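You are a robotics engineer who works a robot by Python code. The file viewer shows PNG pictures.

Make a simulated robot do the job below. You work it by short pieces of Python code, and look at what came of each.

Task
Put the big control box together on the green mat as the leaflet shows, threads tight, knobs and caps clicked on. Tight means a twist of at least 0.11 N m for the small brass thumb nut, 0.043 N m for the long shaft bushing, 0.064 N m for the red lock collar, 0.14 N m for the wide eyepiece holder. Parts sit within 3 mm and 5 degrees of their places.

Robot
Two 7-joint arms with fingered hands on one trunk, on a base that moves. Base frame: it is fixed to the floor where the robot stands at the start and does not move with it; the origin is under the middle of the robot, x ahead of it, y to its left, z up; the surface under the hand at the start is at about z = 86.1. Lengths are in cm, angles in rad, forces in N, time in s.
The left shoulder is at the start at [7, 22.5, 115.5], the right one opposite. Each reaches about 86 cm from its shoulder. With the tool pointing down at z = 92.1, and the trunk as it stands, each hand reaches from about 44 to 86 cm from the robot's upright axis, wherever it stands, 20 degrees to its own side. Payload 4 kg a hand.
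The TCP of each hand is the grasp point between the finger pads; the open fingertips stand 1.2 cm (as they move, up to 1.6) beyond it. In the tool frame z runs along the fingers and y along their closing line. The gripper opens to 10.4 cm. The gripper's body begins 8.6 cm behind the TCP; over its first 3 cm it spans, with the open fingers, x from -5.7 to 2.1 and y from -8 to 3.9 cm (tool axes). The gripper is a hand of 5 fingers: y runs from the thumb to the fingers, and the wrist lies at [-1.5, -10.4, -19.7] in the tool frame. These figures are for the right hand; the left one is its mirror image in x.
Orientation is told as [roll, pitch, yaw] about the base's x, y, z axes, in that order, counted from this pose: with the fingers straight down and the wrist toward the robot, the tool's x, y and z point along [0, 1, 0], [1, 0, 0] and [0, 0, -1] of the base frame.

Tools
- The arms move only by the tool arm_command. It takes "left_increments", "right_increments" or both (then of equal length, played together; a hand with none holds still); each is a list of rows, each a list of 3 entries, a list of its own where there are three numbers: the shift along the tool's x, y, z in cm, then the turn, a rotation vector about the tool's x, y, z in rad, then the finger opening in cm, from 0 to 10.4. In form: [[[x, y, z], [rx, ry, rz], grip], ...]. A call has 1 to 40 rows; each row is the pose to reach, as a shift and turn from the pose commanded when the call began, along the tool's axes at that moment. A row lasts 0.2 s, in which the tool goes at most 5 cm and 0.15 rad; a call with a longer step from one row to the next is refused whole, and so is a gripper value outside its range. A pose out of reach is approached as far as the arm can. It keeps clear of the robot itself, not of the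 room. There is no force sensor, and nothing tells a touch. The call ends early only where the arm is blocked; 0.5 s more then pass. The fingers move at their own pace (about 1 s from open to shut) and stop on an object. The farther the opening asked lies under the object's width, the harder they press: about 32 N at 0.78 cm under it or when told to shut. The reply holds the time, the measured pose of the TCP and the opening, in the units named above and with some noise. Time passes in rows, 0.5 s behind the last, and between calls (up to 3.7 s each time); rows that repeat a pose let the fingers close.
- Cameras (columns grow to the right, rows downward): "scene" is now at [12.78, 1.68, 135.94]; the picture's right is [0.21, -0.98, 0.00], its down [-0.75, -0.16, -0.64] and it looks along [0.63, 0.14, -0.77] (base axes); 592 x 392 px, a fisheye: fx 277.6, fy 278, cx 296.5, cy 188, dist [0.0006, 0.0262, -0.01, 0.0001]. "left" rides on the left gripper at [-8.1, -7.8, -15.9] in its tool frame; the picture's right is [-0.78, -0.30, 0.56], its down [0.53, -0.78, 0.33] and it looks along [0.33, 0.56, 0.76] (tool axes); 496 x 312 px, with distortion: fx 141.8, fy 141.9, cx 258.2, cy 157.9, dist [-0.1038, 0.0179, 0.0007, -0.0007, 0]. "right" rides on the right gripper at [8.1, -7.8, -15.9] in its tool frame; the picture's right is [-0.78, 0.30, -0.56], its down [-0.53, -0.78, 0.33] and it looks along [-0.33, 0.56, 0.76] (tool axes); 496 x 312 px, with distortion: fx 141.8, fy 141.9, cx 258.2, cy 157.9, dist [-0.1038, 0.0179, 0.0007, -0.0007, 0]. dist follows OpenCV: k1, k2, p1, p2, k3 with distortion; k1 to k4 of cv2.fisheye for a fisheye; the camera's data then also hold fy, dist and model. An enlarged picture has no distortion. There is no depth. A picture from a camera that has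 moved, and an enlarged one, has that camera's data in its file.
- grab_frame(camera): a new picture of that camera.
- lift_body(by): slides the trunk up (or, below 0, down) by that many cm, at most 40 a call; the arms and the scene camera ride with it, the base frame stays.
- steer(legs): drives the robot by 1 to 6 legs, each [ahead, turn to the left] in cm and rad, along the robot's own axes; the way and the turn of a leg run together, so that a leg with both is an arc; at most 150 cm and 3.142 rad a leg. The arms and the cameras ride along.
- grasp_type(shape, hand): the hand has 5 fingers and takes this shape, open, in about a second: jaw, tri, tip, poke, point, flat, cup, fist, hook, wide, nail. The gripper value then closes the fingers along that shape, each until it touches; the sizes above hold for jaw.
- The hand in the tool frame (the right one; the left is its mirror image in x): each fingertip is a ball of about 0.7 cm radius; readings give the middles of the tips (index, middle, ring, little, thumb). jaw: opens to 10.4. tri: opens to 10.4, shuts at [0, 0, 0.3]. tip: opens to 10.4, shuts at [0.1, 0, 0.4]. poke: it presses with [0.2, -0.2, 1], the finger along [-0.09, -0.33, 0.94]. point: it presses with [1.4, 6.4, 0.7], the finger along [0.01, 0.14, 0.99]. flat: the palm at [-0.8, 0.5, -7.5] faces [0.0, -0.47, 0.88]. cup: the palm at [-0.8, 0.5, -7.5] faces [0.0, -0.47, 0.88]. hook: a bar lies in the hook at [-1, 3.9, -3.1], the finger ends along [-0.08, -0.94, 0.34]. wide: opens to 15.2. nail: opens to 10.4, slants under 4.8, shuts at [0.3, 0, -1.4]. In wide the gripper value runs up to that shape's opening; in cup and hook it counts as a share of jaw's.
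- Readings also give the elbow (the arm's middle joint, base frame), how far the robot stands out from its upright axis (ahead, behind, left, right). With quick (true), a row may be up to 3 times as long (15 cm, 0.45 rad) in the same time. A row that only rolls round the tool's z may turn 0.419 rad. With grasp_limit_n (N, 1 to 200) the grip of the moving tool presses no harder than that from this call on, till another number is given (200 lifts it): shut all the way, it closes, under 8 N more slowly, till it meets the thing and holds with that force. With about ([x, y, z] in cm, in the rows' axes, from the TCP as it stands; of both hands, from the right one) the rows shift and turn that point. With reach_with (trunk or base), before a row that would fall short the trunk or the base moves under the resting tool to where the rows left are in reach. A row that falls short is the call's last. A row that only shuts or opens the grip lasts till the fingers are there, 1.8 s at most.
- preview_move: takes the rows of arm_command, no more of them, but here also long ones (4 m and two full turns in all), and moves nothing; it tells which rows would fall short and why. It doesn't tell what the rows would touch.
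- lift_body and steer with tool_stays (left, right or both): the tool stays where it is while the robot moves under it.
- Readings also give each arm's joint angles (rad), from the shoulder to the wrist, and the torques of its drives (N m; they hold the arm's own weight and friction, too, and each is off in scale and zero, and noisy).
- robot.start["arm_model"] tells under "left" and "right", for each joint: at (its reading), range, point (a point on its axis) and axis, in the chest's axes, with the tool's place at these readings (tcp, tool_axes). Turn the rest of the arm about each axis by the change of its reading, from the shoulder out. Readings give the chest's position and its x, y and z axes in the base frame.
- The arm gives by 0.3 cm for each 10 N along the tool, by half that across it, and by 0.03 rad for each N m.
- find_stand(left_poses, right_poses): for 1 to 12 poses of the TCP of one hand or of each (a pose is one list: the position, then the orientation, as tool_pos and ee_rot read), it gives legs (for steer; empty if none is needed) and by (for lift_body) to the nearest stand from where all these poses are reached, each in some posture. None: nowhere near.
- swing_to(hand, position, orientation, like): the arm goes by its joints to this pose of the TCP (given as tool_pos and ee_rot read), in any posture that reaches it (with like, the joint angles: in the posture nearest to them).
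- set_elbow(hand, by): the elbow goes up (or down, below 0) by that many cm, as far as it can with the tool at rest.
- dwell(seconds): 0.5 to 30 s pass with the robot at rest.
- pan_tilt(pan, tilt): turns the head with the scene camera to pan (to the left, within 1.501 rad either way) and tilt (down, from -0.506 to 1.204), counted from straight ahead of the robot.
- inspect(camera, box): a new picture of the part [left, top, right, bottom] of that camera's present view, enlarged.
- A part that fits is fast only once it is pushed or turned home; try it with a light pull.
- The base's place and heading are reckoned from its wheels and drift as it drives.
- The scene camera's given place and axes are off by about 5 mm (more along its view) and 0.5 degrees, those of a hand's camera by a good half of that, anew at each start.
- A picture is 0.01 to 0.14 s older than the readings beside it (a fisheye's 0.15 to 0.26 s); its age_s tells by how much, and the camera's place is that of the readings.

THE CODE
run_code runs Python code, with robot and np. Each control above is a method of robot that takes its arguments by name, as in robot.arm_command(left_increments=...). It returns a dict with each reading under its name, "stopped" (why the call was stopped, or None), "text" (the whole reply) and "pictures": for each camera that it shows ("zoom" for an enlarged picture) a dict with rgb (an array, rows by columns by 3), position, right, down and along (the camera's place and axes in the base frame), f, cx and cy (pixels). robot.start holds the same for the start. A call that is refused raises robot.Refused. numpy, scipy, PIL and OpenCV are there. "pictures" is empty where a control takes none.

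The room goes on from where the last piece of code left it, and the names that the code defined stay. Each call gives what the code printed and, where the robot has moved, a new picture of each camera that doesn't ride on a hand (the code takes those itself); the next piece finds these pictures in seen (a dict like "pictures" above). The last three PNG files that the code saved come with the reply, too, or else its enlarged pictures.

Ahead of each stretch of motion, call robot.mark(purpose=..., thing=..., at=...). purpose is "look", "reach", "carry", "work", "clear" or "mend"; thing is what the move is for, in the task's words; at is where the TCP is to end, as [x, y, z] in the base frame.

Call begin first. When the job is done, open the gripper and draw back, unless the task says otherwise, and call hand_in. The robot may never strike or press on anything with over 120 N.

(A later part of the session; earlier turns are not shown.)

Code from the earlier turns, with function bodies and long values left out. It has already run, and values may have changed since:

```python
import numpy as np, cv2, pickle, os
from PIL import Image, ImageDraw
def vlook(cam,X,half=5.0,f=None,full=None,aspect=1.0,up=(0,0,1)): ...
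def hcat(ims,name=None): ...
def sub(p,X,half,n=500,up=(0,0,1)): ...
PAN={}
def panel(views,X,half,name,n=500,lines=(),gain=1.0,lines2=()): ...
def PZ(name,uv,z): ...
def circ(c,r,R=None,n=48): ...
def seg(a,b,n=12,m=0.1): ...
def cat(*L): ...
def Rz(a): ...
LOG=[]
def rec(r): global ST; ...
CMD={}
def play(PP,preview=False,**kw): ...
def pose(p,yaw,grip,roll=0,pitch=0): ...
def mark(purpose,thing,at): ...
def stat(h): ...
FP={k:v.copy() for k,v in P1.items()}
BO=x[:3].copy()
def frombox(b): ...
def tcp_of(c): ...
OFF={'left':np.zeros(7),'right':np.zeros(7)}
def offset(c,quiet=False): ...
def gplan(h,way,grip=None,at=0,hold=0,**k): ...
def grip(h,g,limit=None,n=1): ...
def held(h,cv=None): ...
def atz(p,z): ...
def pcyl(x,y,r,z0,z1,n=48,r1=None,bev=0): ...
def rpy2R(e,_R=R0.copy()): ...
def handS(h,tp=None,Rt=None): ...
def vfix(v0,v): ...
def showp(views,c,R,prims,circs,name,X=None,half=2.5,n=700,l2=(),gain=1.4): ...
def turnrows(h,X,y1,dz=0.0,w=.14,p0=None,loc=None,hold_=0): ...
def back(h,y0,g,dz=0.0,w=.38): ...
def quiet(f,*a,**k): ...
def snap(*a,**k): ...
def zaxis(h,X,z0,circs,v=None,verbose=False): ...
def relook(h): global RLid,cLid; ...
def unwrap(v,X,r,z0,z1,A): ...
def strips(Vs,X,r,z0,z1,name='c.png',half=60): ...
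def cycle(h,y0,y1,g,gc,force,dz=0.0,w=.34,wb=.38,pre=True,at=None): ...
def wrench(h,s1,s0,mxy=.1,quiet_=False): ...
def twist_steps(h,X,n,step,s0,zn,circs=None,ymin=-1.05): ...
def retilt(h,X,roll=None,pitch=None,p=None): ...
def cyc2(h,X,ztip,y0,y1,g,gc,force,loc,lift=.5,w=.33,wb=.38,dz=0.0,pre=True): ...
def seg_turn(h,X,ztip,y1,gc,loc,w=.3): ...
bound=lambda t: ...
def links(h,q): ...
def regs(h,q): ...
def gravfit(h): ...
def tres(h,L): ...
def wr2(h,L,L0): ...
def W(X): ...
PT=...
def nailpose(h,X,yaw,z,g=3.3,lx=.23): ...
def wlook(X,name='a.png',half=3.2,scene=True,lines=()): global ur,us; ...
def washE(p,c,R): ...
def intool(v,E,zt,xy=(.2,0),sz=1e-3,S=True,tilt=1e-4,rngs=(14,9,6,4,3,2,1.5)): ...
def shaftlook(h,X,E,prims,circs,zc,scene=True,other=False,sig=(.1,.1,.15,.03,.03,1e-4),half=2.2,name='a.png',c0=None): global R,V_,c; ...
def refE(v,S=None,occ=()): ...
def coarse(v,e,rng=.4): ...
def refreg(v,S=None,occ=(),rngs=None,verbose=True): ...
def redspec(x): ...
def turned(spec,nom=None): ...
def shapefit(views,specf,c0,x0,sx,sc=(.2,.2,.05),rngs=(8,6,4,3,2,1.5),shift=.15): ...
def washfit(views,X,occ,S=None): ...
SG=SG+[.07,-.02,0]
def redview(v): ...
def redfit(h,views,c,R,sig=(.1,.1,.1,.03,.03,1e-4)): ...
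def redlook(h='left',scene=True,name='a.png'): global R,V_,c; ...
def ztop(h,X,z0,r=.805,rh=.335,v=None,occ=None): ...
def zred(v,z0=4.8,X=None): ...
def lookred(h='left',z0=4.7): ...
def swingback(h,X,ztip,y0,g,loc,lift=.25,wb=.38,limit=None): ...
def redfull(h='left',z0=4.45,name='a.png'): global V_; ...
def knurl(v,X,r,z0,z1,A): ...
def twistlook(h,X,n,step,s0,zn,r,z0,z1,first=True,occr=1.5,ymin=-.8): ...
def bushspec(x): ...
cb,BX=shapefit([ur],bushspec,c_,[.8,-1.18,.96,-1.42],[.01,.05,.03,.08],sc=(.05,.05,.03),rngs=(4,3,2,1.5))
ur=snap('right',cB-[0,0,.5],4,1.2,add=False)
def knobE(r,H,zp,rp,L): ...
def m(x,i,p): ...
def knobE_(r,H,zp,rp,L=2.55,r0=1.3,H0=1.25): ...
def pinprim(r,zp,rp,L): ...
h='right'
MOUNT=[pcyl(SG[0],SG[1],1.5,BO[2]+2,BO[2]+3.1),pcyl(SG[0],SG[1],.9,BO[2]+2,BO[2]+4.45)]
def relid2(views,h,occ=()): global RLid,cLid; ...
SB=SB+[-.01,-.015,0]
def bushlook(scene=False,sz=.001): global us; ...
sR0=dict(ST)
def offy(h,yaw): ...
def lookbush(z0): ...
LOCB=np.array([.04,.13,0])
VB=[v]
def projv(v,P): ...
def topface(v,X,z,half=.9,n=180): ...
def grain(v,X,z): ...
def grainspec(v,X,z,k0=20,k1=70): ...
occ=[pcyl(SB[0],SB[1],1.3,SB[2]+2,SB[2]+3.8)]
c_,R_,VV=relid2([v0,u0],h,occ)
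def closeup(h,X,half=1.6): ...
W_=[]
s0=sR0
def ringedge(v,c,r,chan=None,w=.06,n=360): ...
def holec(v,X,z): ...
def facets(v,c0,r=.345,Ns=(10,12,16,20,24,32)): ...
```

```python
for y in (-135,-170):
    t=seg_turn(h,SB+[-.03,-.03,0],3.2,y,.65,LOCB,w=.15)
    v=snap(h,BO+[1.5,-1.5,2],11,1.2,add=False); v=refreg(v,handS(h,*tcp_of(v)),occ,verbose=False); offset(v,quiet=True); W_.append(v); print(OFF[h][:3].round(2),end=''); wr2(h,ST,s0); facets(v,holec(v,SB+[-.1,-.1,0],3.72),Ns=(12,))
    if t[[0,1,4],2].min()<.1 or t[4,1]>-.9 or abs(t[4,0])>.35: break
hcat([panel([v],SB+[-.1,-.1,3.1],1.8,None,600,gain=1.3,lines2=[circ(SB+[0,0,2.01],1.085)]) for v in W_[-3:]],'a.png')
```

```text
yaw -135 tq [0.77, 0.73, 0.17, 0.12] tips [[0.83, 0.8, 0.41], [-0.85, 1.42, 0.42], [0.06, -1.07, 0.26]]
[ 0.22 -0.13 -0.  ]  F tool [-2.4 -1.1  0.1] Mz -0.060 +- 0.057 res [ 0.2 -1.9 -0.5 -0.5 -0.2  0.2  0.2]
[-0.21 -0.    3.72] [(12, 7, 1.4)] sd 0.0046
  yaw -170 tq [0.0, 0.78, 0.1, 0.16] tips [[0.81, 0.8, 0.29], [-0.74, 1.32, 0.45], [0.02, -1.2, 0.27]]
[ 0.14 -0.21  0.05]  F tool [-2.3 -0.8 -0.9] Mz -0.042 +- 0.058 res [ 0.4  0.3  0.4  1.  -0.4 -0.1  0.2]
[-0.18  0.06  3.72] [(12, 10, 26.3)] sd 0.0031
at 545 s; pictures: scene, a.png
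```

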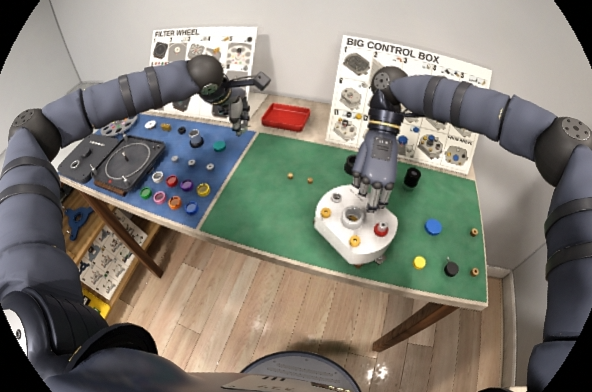

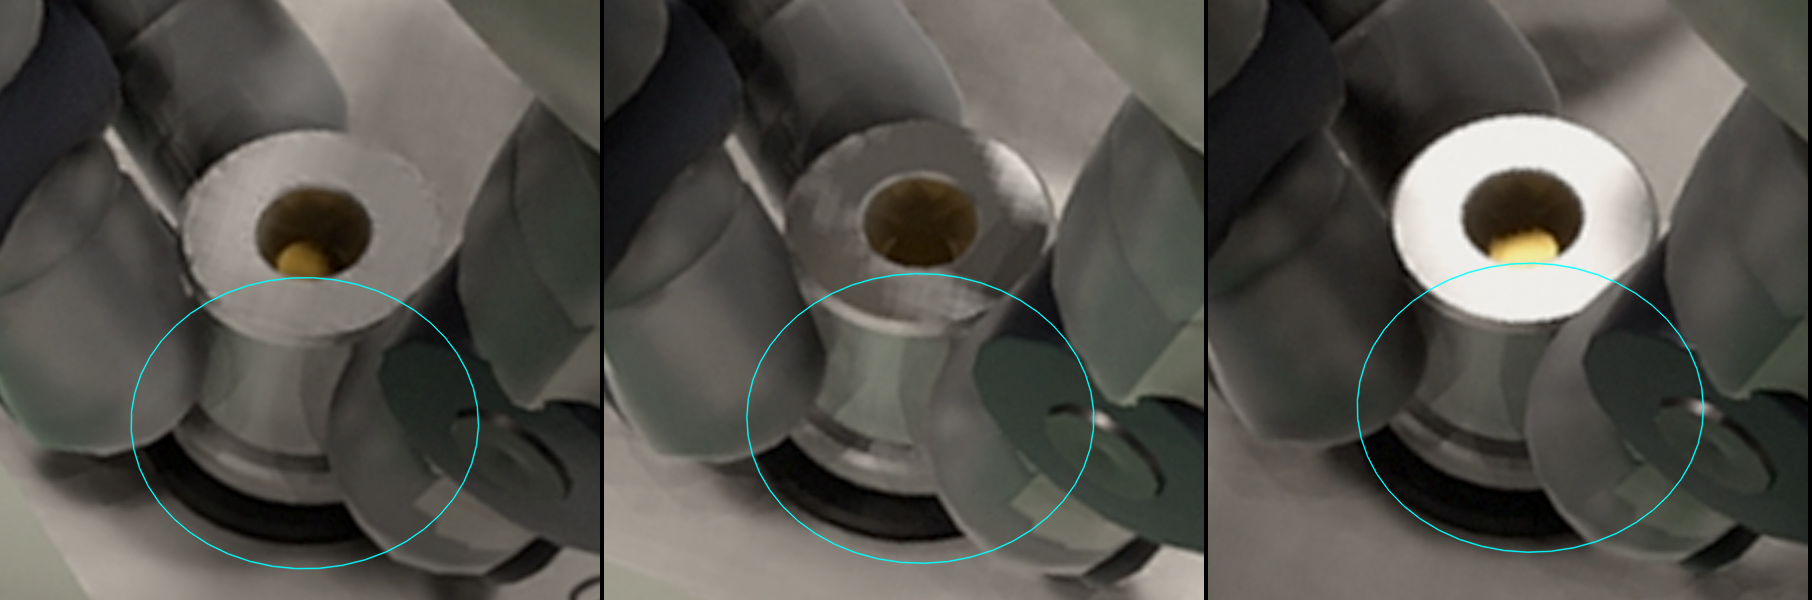

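```python
s1=dict(ST); mark('clear','long shaft bushing',CMD[h][:3]); grip(h,2.4,10); s2=dict(ST); wr2(h,s1,s2)
for L in LOG[-9:]: print(round(np.degrees(L['right_ee_rot'][2])),tres(h,L).round(2),end=''); wr2(h,L,s2)
v=snap(h,BO+[1.5,-1.5,2],11,1.2,add=False); v=refreg(v,handS(h,*tcp_of(v)),occ,verbose=False); offset(v); facets(v,holec(v,SB+[-.1,-.1,0],3.65),Ns=(12,))
us=refreg(snap('scene',BO+[0,0,2],12,1.2,add=False),handS(h),occ,verbose=False)
hcat([panel([v],SB+[0,0,3.0],2,None,800,gain=1.3,lines=[circ(SB+[0,0,3.65],.345),circ(SB+[0,0,3.65-1.47],.95)],lines2=[circ(SB+[0,0,2.01],1.085)]) for v in (v,us)],'a.png')
```

```text
F tool [-2.4 -0.5 -0.1] Mz -0.021 +- 0.058 res [ 0.4  1.7  0.2  1.1  0.  -0.3 -0.1]
160 [ 0.45  0.55  0.58 -0.41 -0.2  -0.26 -0.08]  F tool [-1.1 -1.  -0.3] Mz 0.048 +- 0.061 res [ 0.  -0.8 -0.5 -0.9  0.3  0.1 -0.1]
160 [ 0.61  0.56  0.61 -0.69 -0.34 -0.5  -0.04]  F tool [-1.9 -1.6  0.1] Mz -0.034 +- 0.061 res [-0.1 -0.6 -0.7 -1.1  0.5  0.2 -0.2]
-80 [-1.26 -0.41 -0.23  0.59  0.35 -0.14 -0.04]  F tool [-1.7  0.   2.3] Mz 0.015 +- 0.062 res [-0.   0.5  0.  -0.5  0.2 -0.1 -0.2]
-87 [-1.74 -0.66 -0.13  0.32  0.54 -0.1  -0.07]  F tool [-2.2  0.1  2. ] Mz -0.027 +- 0.062 res [ 0.6  0.8  0.1  1.  -0.1 -0.2  0.1]
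-94 [-0.62 -0.39 -0.25  0.03  0.32  0.    0.02]  F tool [-1.2  0.5  1.2] Mz -0.075 +- 0.060 res [-0.3  1.   0.6  0.8 -0.2 -0.1  0.1]
-101 [-0.38 -0.25  0.09 -0.12 -0.   -0.12 -0.02]  F tool [-0.2 -0.3  0.8] Mz 0.035 +- 0.059 res [ 0.1  0.6  0.2  0.3  0.  -0.1 -0. ]
-135 [-0.56 -0.79  0.93  0.26  0.33 -0.51 -0.05]  F tool [-2.6 -0.9  0.7] Mz -0.026 +- 0.057 res [ 0.3 -0.3 -0.5 -0.6  0.2  0.  -0.1]
-170 [-0.03 -1.25  0.75 -0.52  0.19 -0.41 -0.01]  F tool [-2.4 -0.5 -0.1] Mz -0.021 +- 0.058 res [ 0.4  1.7  0.2  1.1  0.  -0.3 -0.1]
-170 [ 0.    0.18  0.17 -0.16 -0.02  0.01  0.02]  F tool [0. 0. 0.] Mz 0.000 +- 0.057 res [0. 0. 0. 0. 0. 0. 0.]
right seen-cmd [ 0.1  -0.07  0.02] [ 0.07 -0.09 -0.02]  raw-cmd [ 0.09 -0.14 -0.02] [ 0.06 -0.14  0.09]
[-0.18  0.07  3.65] [(12, 5, 21.7)] sd 0.0026
at 547 s; pictures: scene, a.png
```

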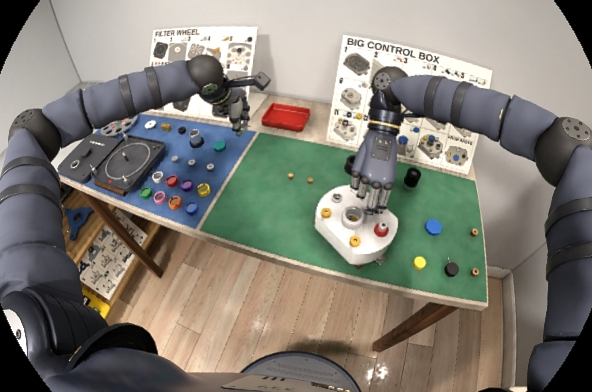

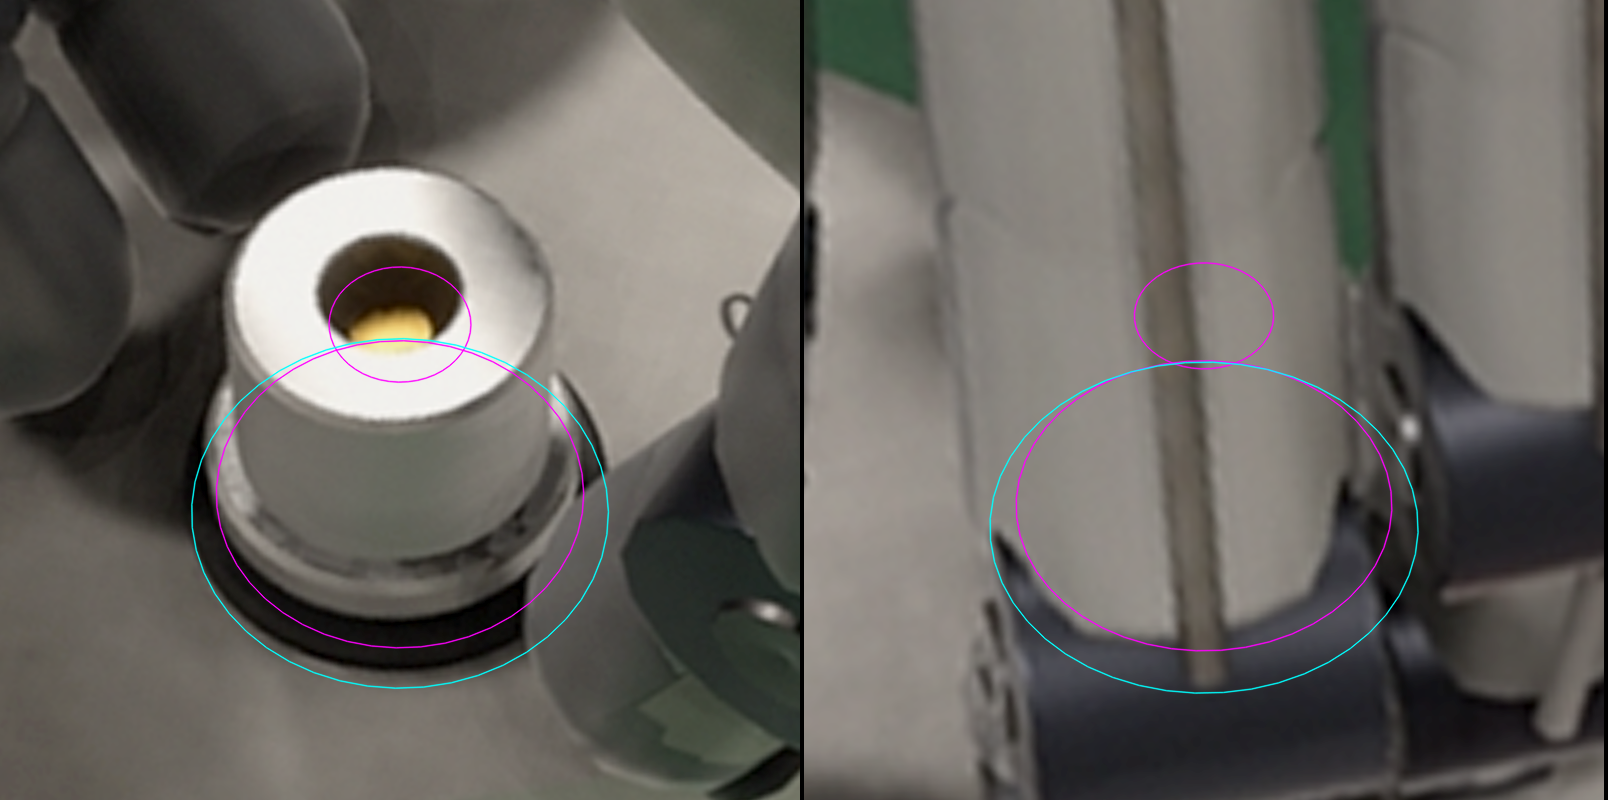

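```python
def polar(v,c,r0=.42,r1=.72):
    A=np.radians(np.arange(0,360,.5)); rr=np.arange(r0,r1,.006); P=c+np.stack([np.outer(rr,np.cos(A)),np.outer(rr,np.sin(A)),np.zeros((len(rr),len(A)))],-1); uv=projv(v,P).astype(np.float32)
    g=cv2.cvtColor(v['rgb'],cv2.COLOR_RGB2GRAY).astype(np.float32); hp=cv2.GaussianBlur(g,(0,0),.5)-cv2.GaussianBlur(g,(0,0),2.0); s=np.sqrt(cv2.GaussianBlur(hp*hp,(0,0),3)+.3)
    return cv2.remap(hp/s,uv[...,0],uv[...,1],cv2.INTER_CUBIC)
def hc(v,z=3.7):
    c0=holec(v,SB+[-.15,-.1,0],z); _,_,c_=ringedge(v,c0,.345,w=.1); return ringedge(v,c_,.345,w=.05)[2]
Cs=[hc(v) for v in W_]; Ps=[polar(v,c_) for v,c_ in zip(W_,Cs)]
for i,j in ((0,1),(1,2),(2,3),(0,2),(0,3),(3,4),(4,5)):
    cc=np.real(np.fft.ifft((np.fft.fft(Ps[j],axis=1)*np.conj(np.fft.fft(Ps[i],axis=1))).sum(0)))/np.sqrt((Ps[i]**2).sum()*(Ps[j]**2).sum())
    k=np.argsort(-cc*((cc>np.roll(cc,1))&(cc>np.roll(cc,-1))))[:4]; print(i,j,[(float((a*.5+180)%360-180),round(float(cc[a]),2)) for a in k],'at 0: %.2f'%cc[0],'sd %.2f'%cc.std())
ims=[]
for v,c_ in zip(W_,Cs):
    im=topface(v,c_,0)[0]; ims.append(cv2.resize(np.clip(128+(im-cv2.GaussianBlur(im,(0,0),5))*22,0,255).astype(np.uint8),(600,600),interpolation=cv2.INTER_CUBIC))
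Image.fromarray(np.vstack([np.hstack(ims[:3]),np.hstack(ims[3:6])])).save('a.png')
```

```text
0 1 [(0.5, 0.22), (-23.0, 0.19), (-44.5, 0.12), (167.0, 0.11)] at 0: 0.22 sd 0.08
1 2 [(-13.0, 0.18), (162.0, 0.13), (-25.0, 0.12), (-170.5, 0.11)] at 0: 0.06 sd 0.05
2 3 [(-10.0, 0.32), (-21.5, 0.26), (6.5, 0.25), (166.5, 0.23)] at 0: 0.22 sd 0.05
0 2 [(-20.0, 0.3), (-32.5, 0.21), (-56.5, 0.13), (-172.0, 0.09)] at 0: 0.15 sd 0.08
0 3 [(-21.0, 0.22), (-45.0, 0.2), (-37.5, 0.19), (145.0, 0.18)] at 0: 0.15 sd 0.07
3 4 [(144.5, 0.09), (53.5, 0.06), (130.0, 0.06), (122.0, 0.05)] at 0: -0.08 sd 0.06
4 5 [(-119.5, -0.08), (-125.0, -0.09), (-124.5, -0.09), (-124.0, -0.09)] at 0: -0.03 sd 0.04
at 547 s; pictures: a.png
```

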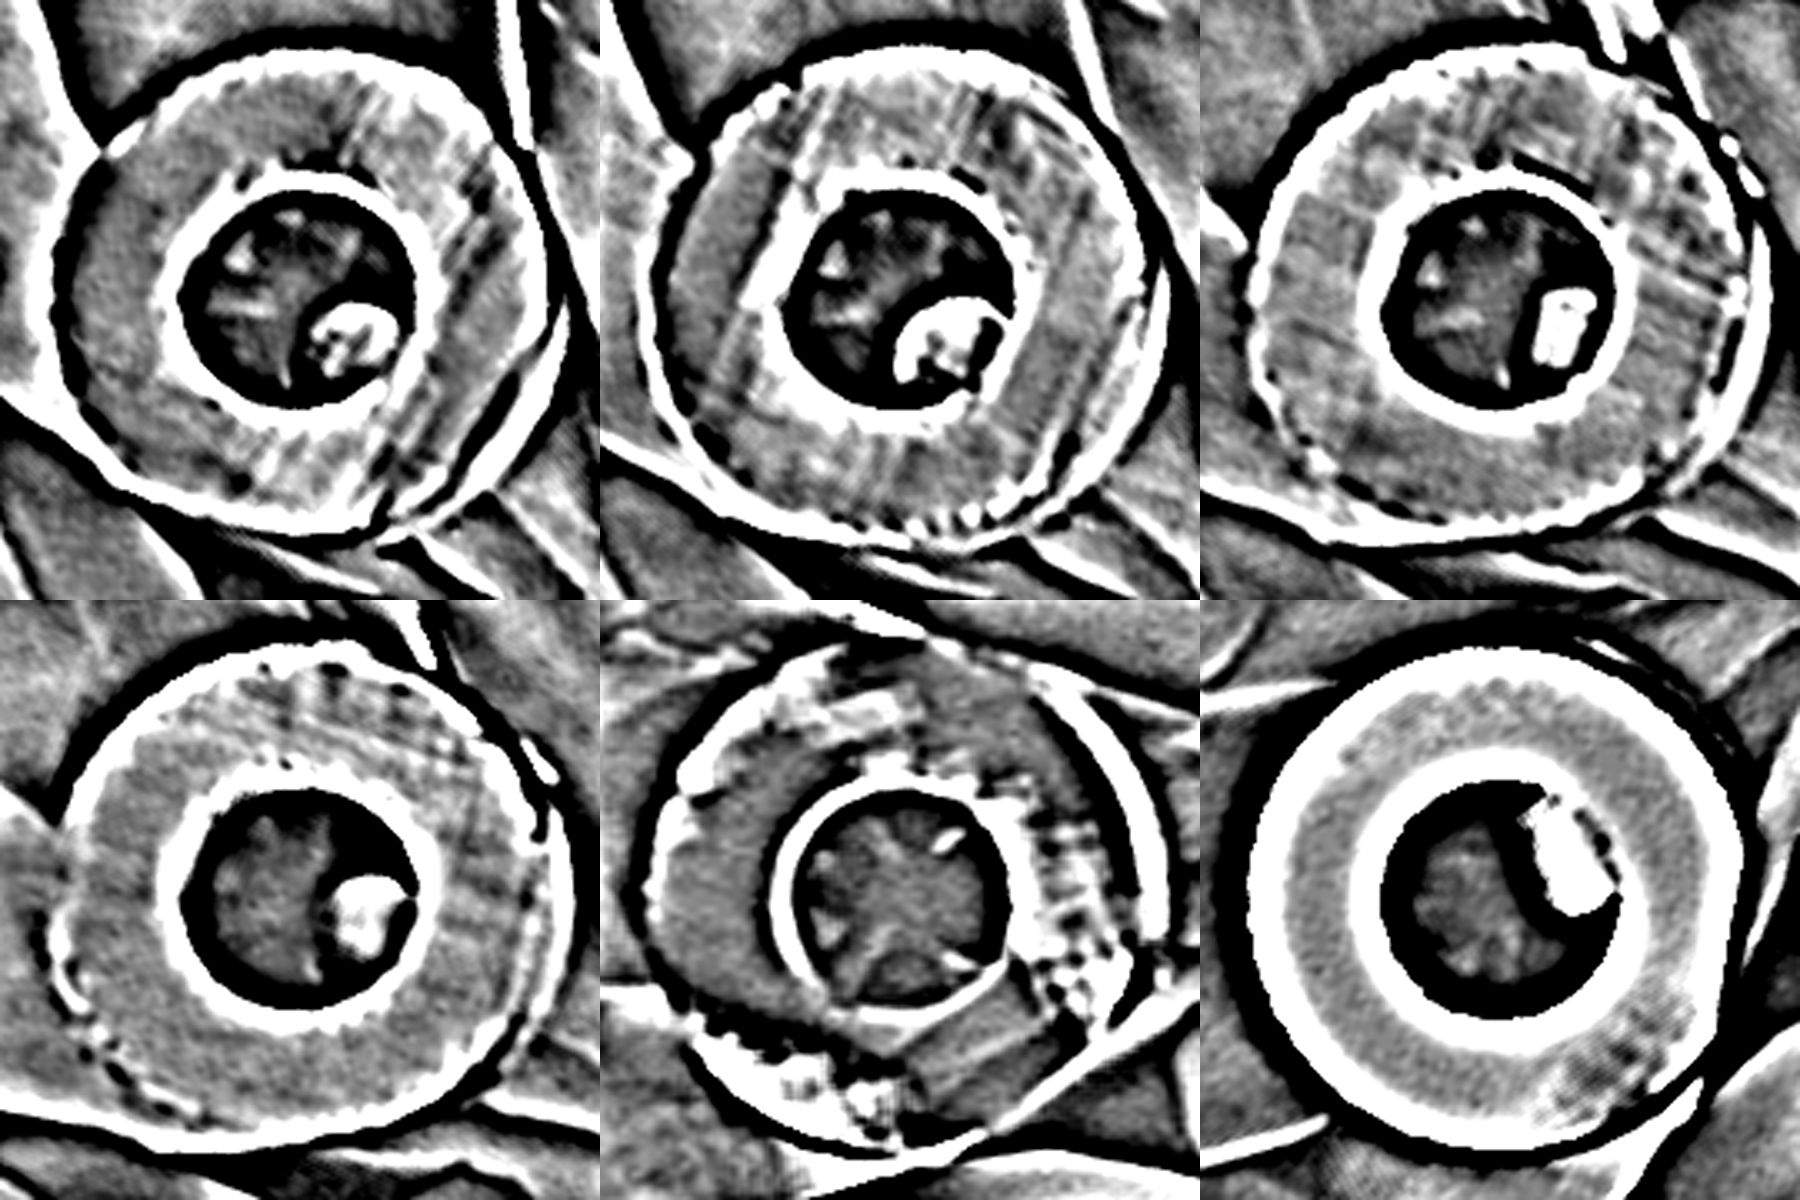

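```python
vA=v; SB=frombox([0,4.4,0])+[.01,-.02,0]; mark('work','long shaft bushing',CMD[h][:3])
t=cyc2(h,SB,3.15,42,-60,2.2,.5,12,LOCB,lift=.25,dz=-.02)
if t[[0,1,4],2].min()>.1 and t[4,1]<-.85 and abs(t[4,0])<.35: t=seg_turn(h,SB,3.12,-170,.5,LOCB,w=.25)
s1=dict(ST); grip(h,2.4,12); s2=dict(ST); wr2(h,s1,s2); wr2(h,LOG[-3],s2)
v=snap(h,BO+[1.5,-1.5,2],11,1.2,add=False); vB=refreg(v,handS(h,*tcp_of(v)),occ,verbose=False); offset(vB)
hcat([panel([v],hc(v,3.65)-[0,0,.5],1.5,None,800,gain=1.3) for v in (vA,vB)],'a.png'); print(hc(vA,3.65)-SB,hc(vB,3.65)-SB)
```

```text
t 551.8 tq [1.55, 1.01, 1.24, 0.07] tips [[0.76, 0.66, 0.24], [-0.91, 1.46, 0.42], [-0.05, -1.02, 0.14]]
  yaw -170 tq [0.83, 1.02, -0.15, 0.07] tips [[0.85, 0.9, 0.35], [-0.9, 1.32, 0.4], [-0.03, -1.06, 0.13]]
  F tool [-3.7  0.9  1.7] Mz -0.037 +- 0.059 res [ 1.   0.  -0.8  0.   0.3 -0.1 -0.1]
  F tool [-5.2  0.9  2. ] Mz -0.129 +- 0.067 res [ 1.5  1.9 -0.1  0.7  0.2 -0.5 -0.1]
right seen-cmd [ 0.15 -0.04 -0.05] [-0.16 -0.23  0.1 ]  raw-cmd [ 0.2  -0.15 -0.06] [-0.12 -0.24  0.12]
[-0.18  0.07  3.65] [-0.13  0.04  3.65]
at 555 s; pictures: scene, a.png
```

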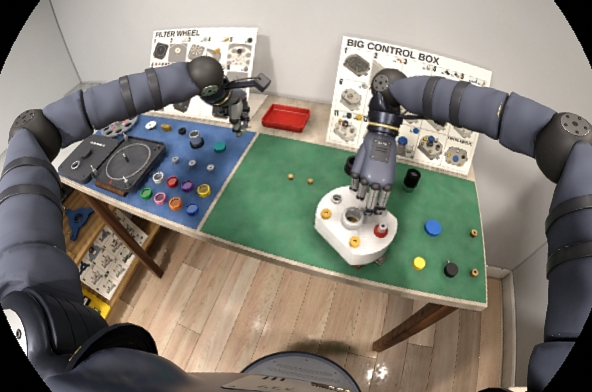

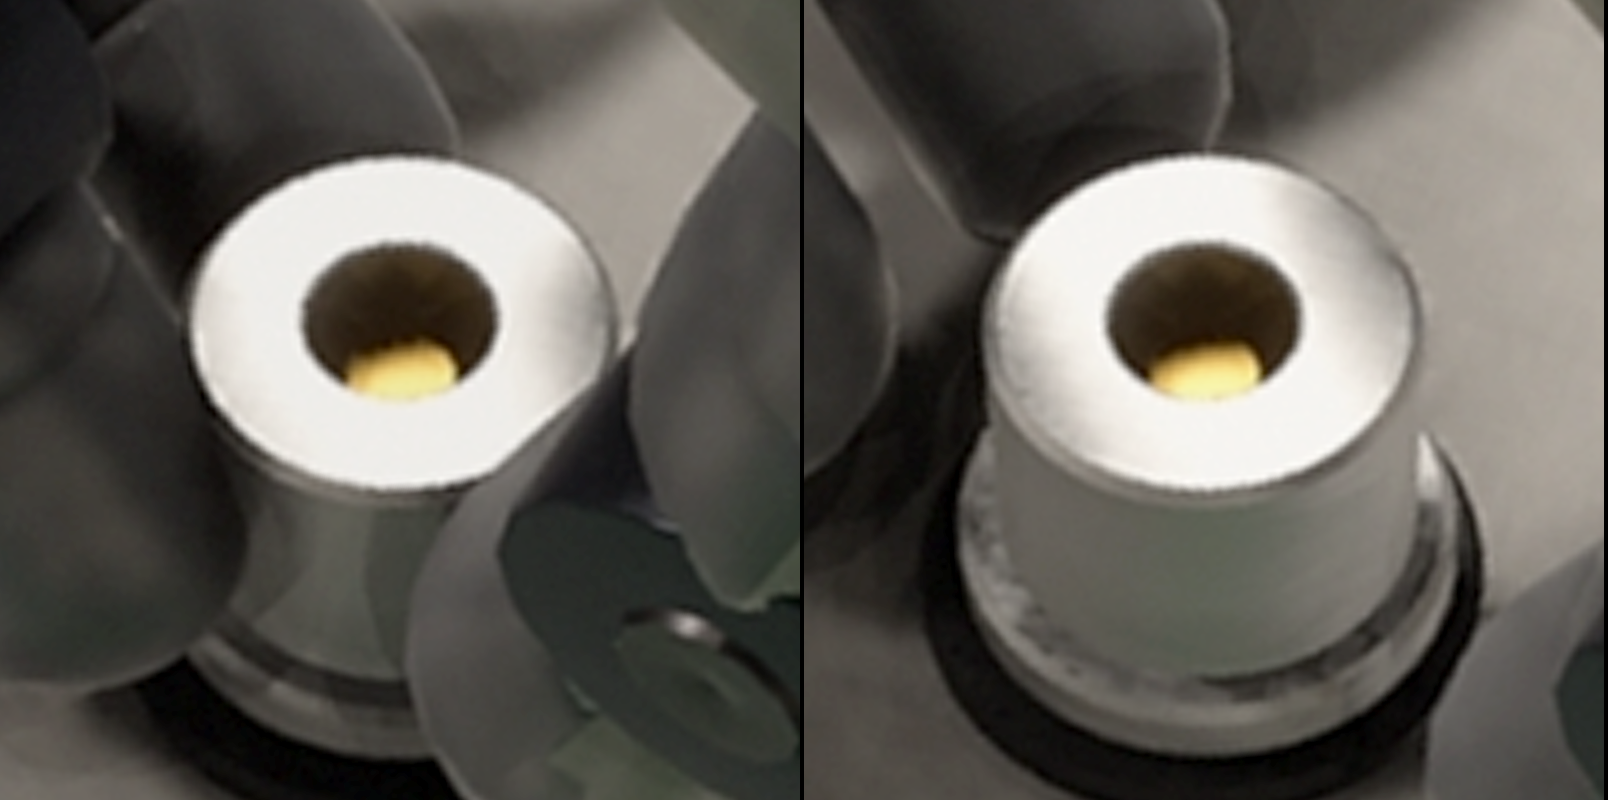

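```python
MOUNT+=[pcyl(SB[0],SB[1],1.25,BO[2]+2,BO[2]+2.5),pcyl(SB[0],SB[1],1.0,BO[2]+2,BO[2]+3.75)]
cN=PT['bk'].copy(); t=pose([cN[0]-.15,cN[1]+.1,89.9],-38,4.6); mark('reach','black knob',t[:3])
P=gplan(h,[atz(CMD[h],97.5),pose([49,-8,97.5],-80,4.6),atz(t,93),t],4.6,at=2,w=.24,v=3.2); print(len(P),play({h:P},preview=True)); play({h:P},quick=True); stat(h)
ur=snap('right',cN-[0,0,.5],4,1.2,add=False); us=snap('scene',cN-[0,0,.5],4,1.2,add=False); offset(ur)
hcat([panel([v],cN+[0,0,-.6],3.2,None,900,gain=2,lines=[circ(cN,1.48),circ(cN-[0,0,1.45],1.48)]) for v in (ur,us)],'a.png'); PAN['a']=([sub(v,cN+[0,0,-.6],3.2,900) for v in (ur,us)],904)
u=refreg(snap('scene',BO+[0,0,2],12,1.2,add=False),handS(h)); panel([u],BO+[0,0,2],9,'b.png',1100,gain=1.4,lines=[circ(SB+[0,0,3.65],.8),circ(SG+[0,0,4.41],.8)])
r=robot.inspect(camera='scene',box=[425,95,480,170]); Image.fromarray(r['pictures']['zoom']['rgb']).save('c.png')
```

```text
14 every row is in reach
right fingertips at the last pose, as now bent (base frame): [[49.3, -15.4, 89.5], [48.2, -16.9, 89.5], [45.2, -16.5, 95.5], [44.4, -17.3, 96.1], [45.7, -13.8, 89.7]]
right t 558.6 pos [47.12, -14.96, 89.9] rot [0.0, -0.003, -0.659] gap 4.61 | cmd [ 47.28 -14.96  89.9 ] [  0.   0. -38.] 4.6
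   q [2.007, 0.86, -2.295, 2.463, -2.084, 1.637, -0.609] tips [[0.9, 3.08, 0.38], [-0.94, 3.02, 0.36], [-2.48, -0.64, -5.51], [-3.64, -0.86, -6.13], [0.06, -3.03, 0.29]] chest [2.95, 0.3, 115.11]
right seen-cmd [ 0.1  -0.03  0.08] [-0.11  0.01  0.13]  raw-cmd [ 0.1  -0.03  0.08] [-0.11  0.01  0.13]
  fit: [('338/376', 0.2)]
  cams [([0.0, 0.01, 0.01], [-0.1, 0.1, -0.1])]
  reg scene [ 0.1  -0.05  0.07] [0.13 0.01 0.23] [-0.2  2.1 -1.8]
at 559 s; pictures: scene, a.png, b.png, c.png
```

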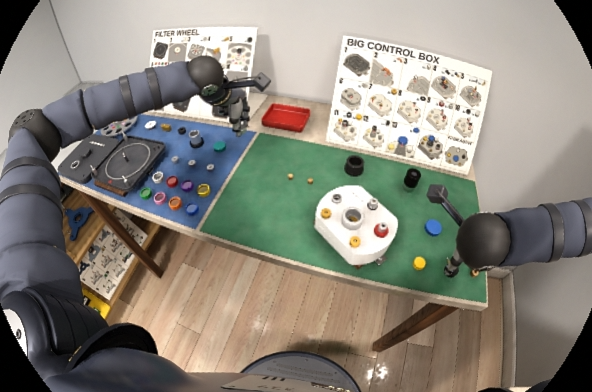

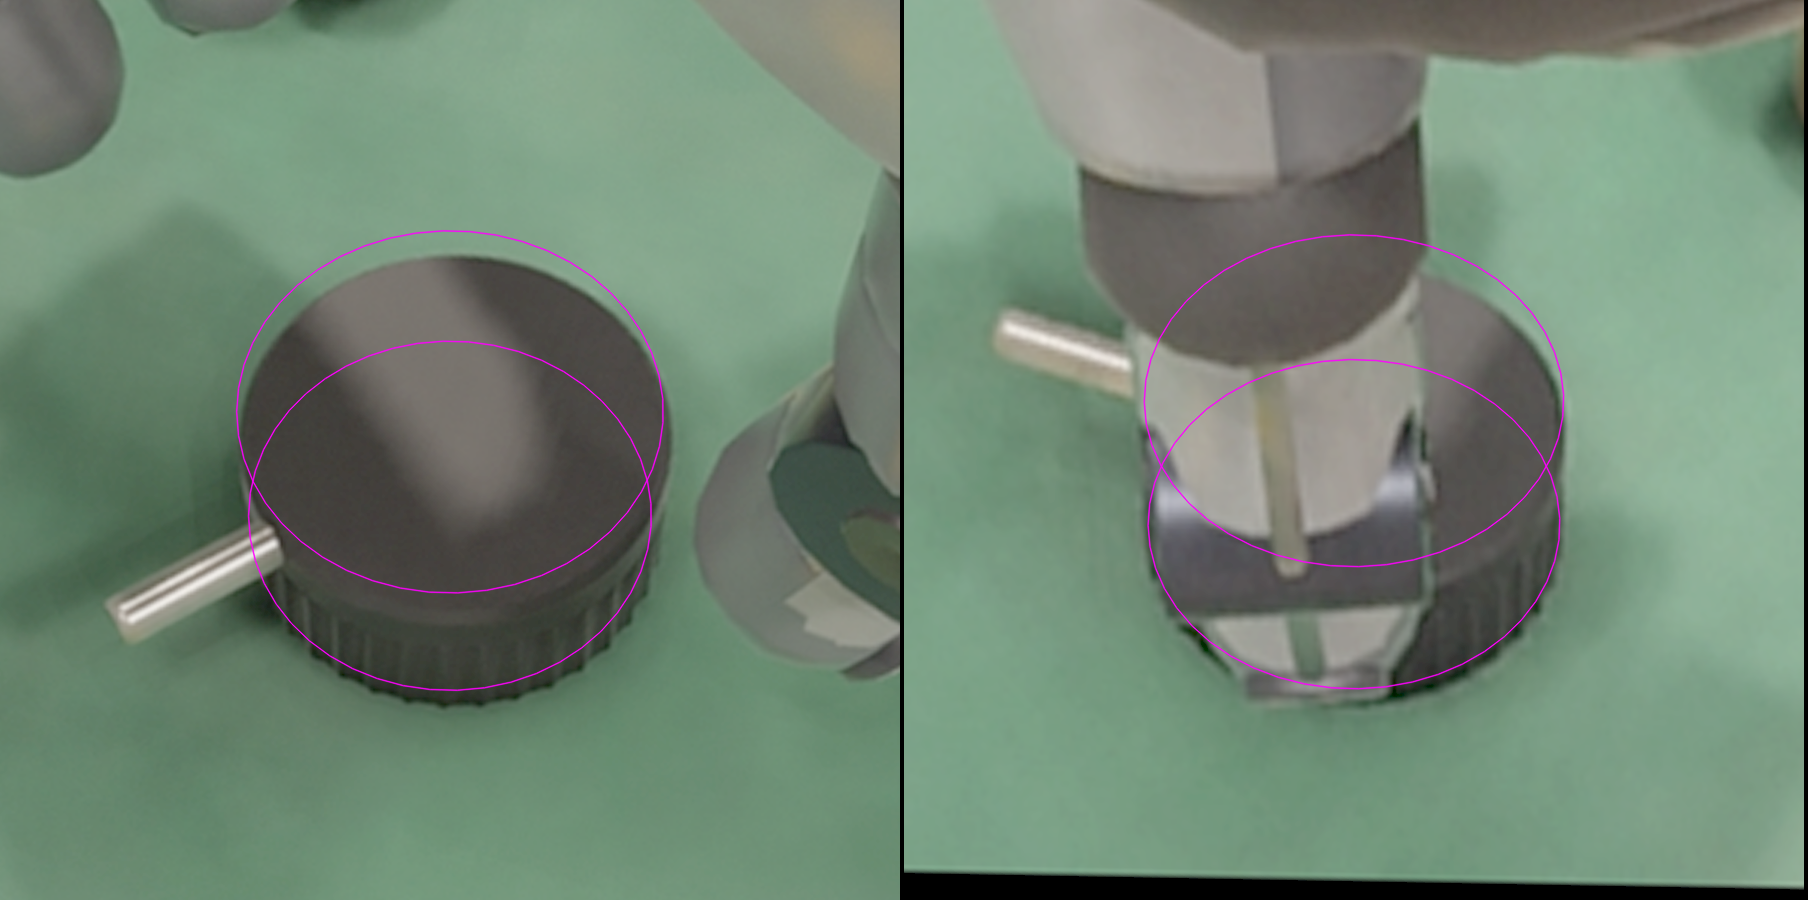

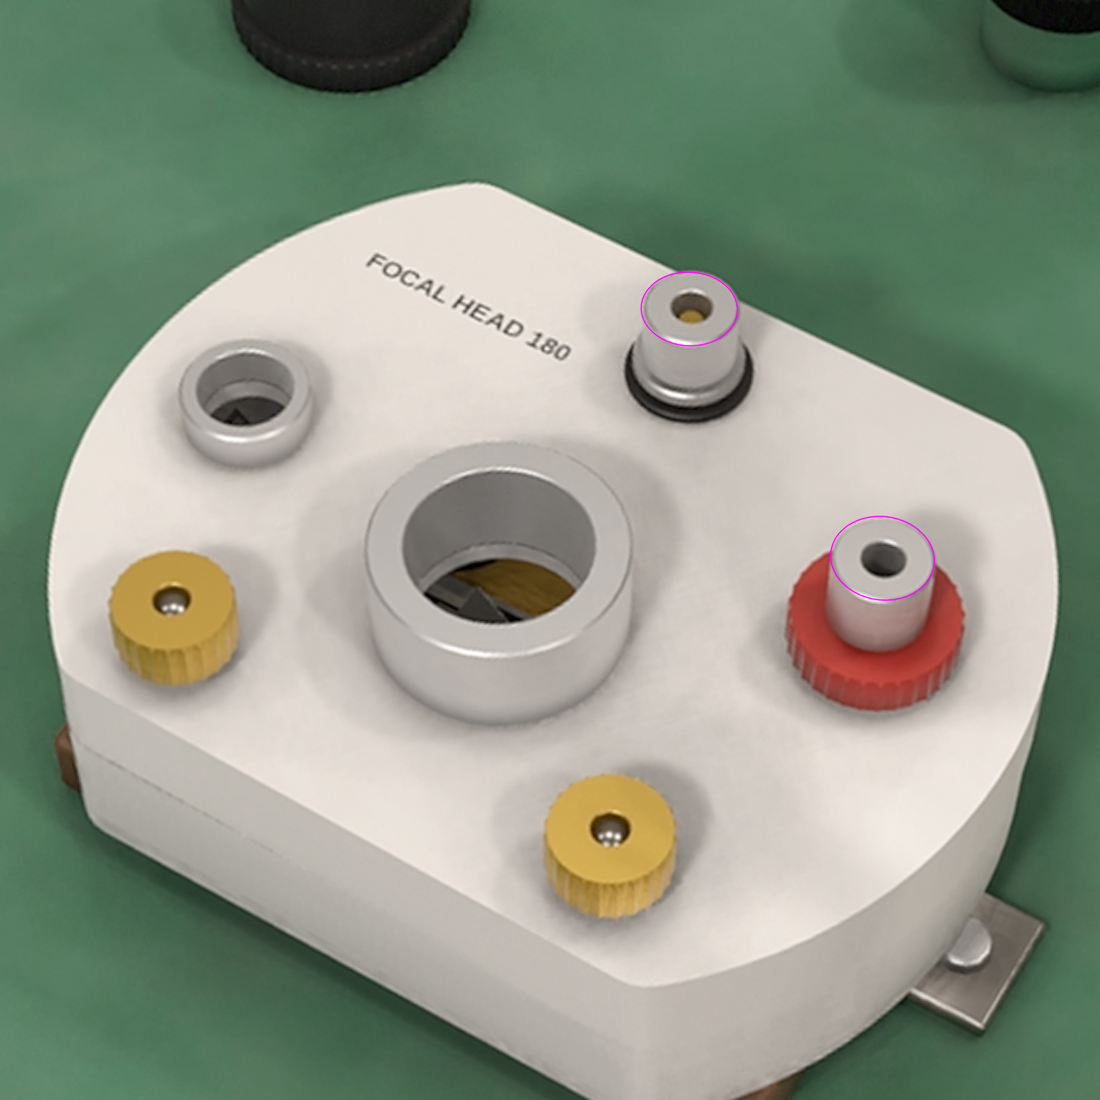

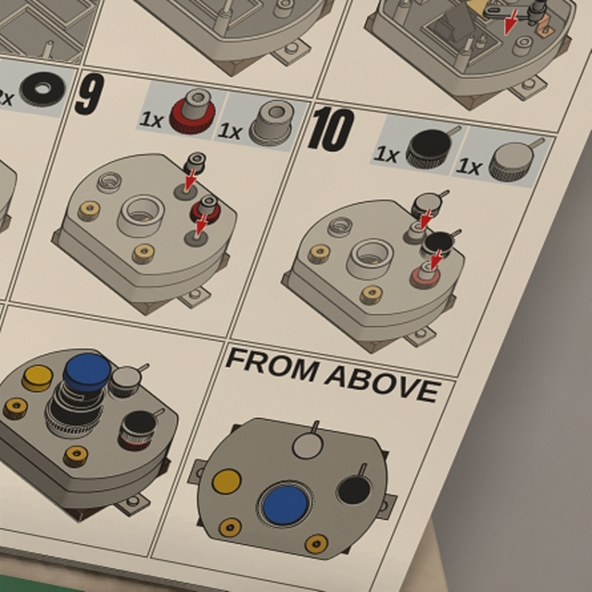

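```python
n_=np.array([-np.cos(np.radians(9.4))*np.cos(np.radians(30.5)),-np.sin(np.radians(9.4))*np.cos(np.radians(30.5)),np.sin(np.radians(30.5))])
LFp=np.array([FP[k] for k in FP if k.startswith('lf')]); m_=LFp.mean(0); n_=np.linalg.svd(LFp-m_)[2][2]; n_*=-np.sign(n_[0]); ex=np.cross([0,0,1],n_); ex/=np.linalg.norm(ex); ey=np.cross(n_,ex); print(n_,ex,ey)
c0=np.array([79.2,-13.6,89.3]); c0-=n_*((c0-m_)@n_)
def leaf(v,c0,half=4.6,n=900):
    g=np.linspace(-half,half,n); xx,yy=np.meshgrid(g,-g); P=c0+xx[...,None]*ex+yy[...,None]*ey; uv=projv(v,P).astype(np.float32); return cv2.remap(v['rgb'],uv[...,0],uv[...,1],cv2.INTER_CUBIC)
u=vlook('scene',c0,6); Image.fromarray(leaf(u,c0)).save('b.png')
def knobE_(r,H,zp,rp,L=2.55,r0=1.3,H0=1.25,rb=None,bot=True):
    rb=r if rb is None else rb
    body=turned(([(-.04,r,1.65,4.65)]+[(-H,rb,-1.2,1.2)]*bot,[(r,-H+.1,-.3)]),([(-.04,r0,1.65,4.65)]+[(-H0,r0,-1.2,1.2)]*bot,[(r0,-H0+.1,-.3)]))
    def E(p,c,R):
        e=body(p,c,R); d=(p['position']-c)@R-[1.9,0,zp]; n=np.cross([1,0,0],d); n/=np.linalg.norm(n)
        return cat(e,*[seg(np.array([r0+.25,0,zp])+s*rp*n,np.array([L-.12,0,zp])+s*rp*n,12) for s in (-1,1)])
    return E
def bkspec(x): return ([(-.04,x[0],1.6,4.7),(-x[1],x[2],-1.3,1.3)],[])
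cN,NX=shapefit([ur],bkspec,cN+[-.05,.2,0],[1.49,1.42,1.5],[.03,.08,.02],sc=(.2,.2,.03))
for pts in (((265,549),(118,621)),):
    for zp in (-.15,-.25,-.35,-.45):
        A,B=[PZ('a',uv,cN[2]+zp)-cN for uv in pts]; print(zp,np.degrees(np.arctan2(A[1],A[0])).round(1),np.degrees(np.arctan2(B[1],B[0])).round(1),np.degrees(np.arctan2(*(B-A)[1::-1])).round(1),np.hypot(*B[:2]).round(2))
tp,Rt=tcp_of(ur); print(Rt.T@(cN-tp))
```

```text
[-0.85 -0.14  0.5 ] [ 0.17 -0.99  0.  ] [0.49 0.08 0.87]
  fit: [('48/50', 0.16)]
[ 47.37 -14.86  87.55   1.49   1.29   1.48]
-0.15 39.1 37.5 35.2 2.67
-0.25 37.2 36.4 35.2 2.65
-0.35 35.3 35.2 35.2 2.64
-0.45 33.3 34.1 35.2 2.62
[ 0.1  -0.08  2.44]
at 559 s; pictures: b.png
```

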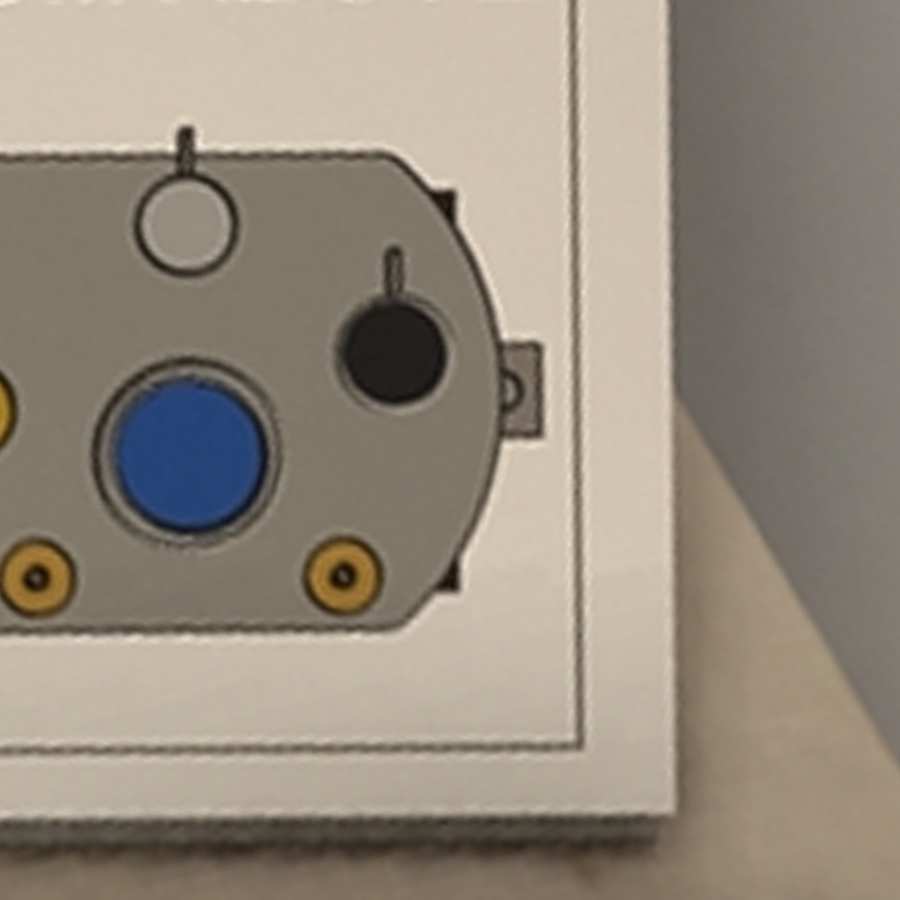

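```python
t=CMD[h].copy(); t[:3]+=rpy2R(t[3:6])@(np.array([.07,-.05,0])-[.03,.05,0]); t[2]=87.33; mark('reach','black knob',t[:3])
play({h:gplan(h,[atz(t,t[2]+1.6),t],4.6,v=1.0)})
bkB=turned(([(-.04,1.49,1.6,4.7),(-1.29,1.48,-1.1,1.1)],[]))
ur=snap('right',cN-[0,0,.5],4,1.2,add=False); c_,R_=intool(ur,bkB,-.1,xy=(.03,.05),sz=.2)
tp,Rt=tcp_of(ur); e_=Rt.T@(c_-tp)-[.03,.05,-.12]
if np.abs(e_).max()<.22:
    grip(h,0,7); stat(h)
BKP=[pcyl(0,0,1.49,-1.29,0),pinprim(1.49,-.32,.17,2.65)]; RN=Rz(np.radians(35.5))
showp([ur],c_,RN,BKP,[(0,1.49)],'a.png',c_-[0,0,.5],3.2,gain=2)
```

```text
fit: [('43/46', 0.26)]
  in tool [ 0.12 -0.05 -0.13] lean [-0.2 -0.1]
right t 561.4 pos [47.2, -14.99, 87.53] rot [-0.002, -0.001, -0.661] gap 2.2 | cmd [ 47.23 -14.86  87.33] [  0.   0. -38.] 0.0
   q [1.885, 0.867, -2.269, 2.442, -2.173, 1.656, -0.59] tips [[0.85, 1.56, 0.43], [-0.84, 1.67, 0.4], [-2.48, -0.64, -5.51], [-3.64, -0.86, -6.13], [-0.02, -2.39, 0.42]] chest [2.99, 0.31, 115.12]
at 561 s; pictures: scene, a.png
```

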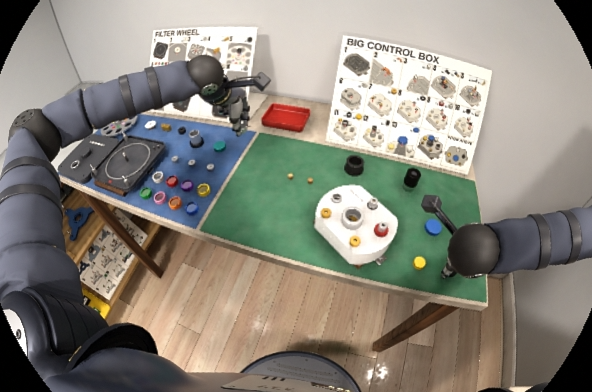

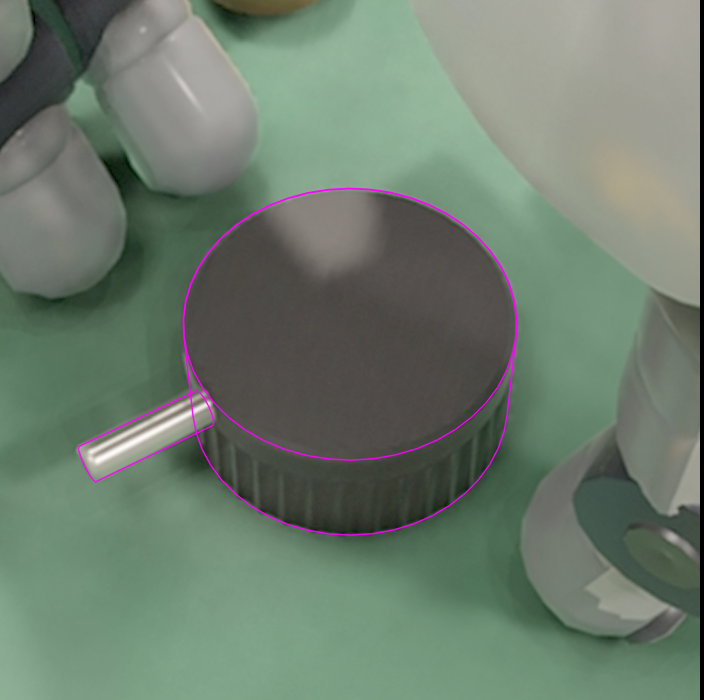

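```python
ur=snap('right',cN-[0,0,.5],4,1.2,add=False); offset(ur); c_,R_=intool(ur,bkB,-.13,xy=(.05,-.25),sz=.1,tilt=.03); wr2(h,ST,LOG[-2])
showp([ur],c_,R_@RN,BKP,[(0,1.49)],'a.png',c_-[0,0,.5],3.4,gain=2,n=900)
```

```text
right seen-cmd [ 0.14 -0.21  0.18] [-0.13  0.17  0.13]  raw-cmd [ 0.14 -0.21  0.18] [-0.13  0.17  0.13]
  fit: [('38/39', 0.24)]
  in tool [ 0.15 -0.25 -0.08] lean [ 0.2 -1.1]
  F tool [-0.7 -1.1 -0.3] Mz -0.016 +- 0.065 res [ 0.3  0.6  0.1 -0.1  0.  -0.1 -0.1]
at 561 s; pictures: a.png
```

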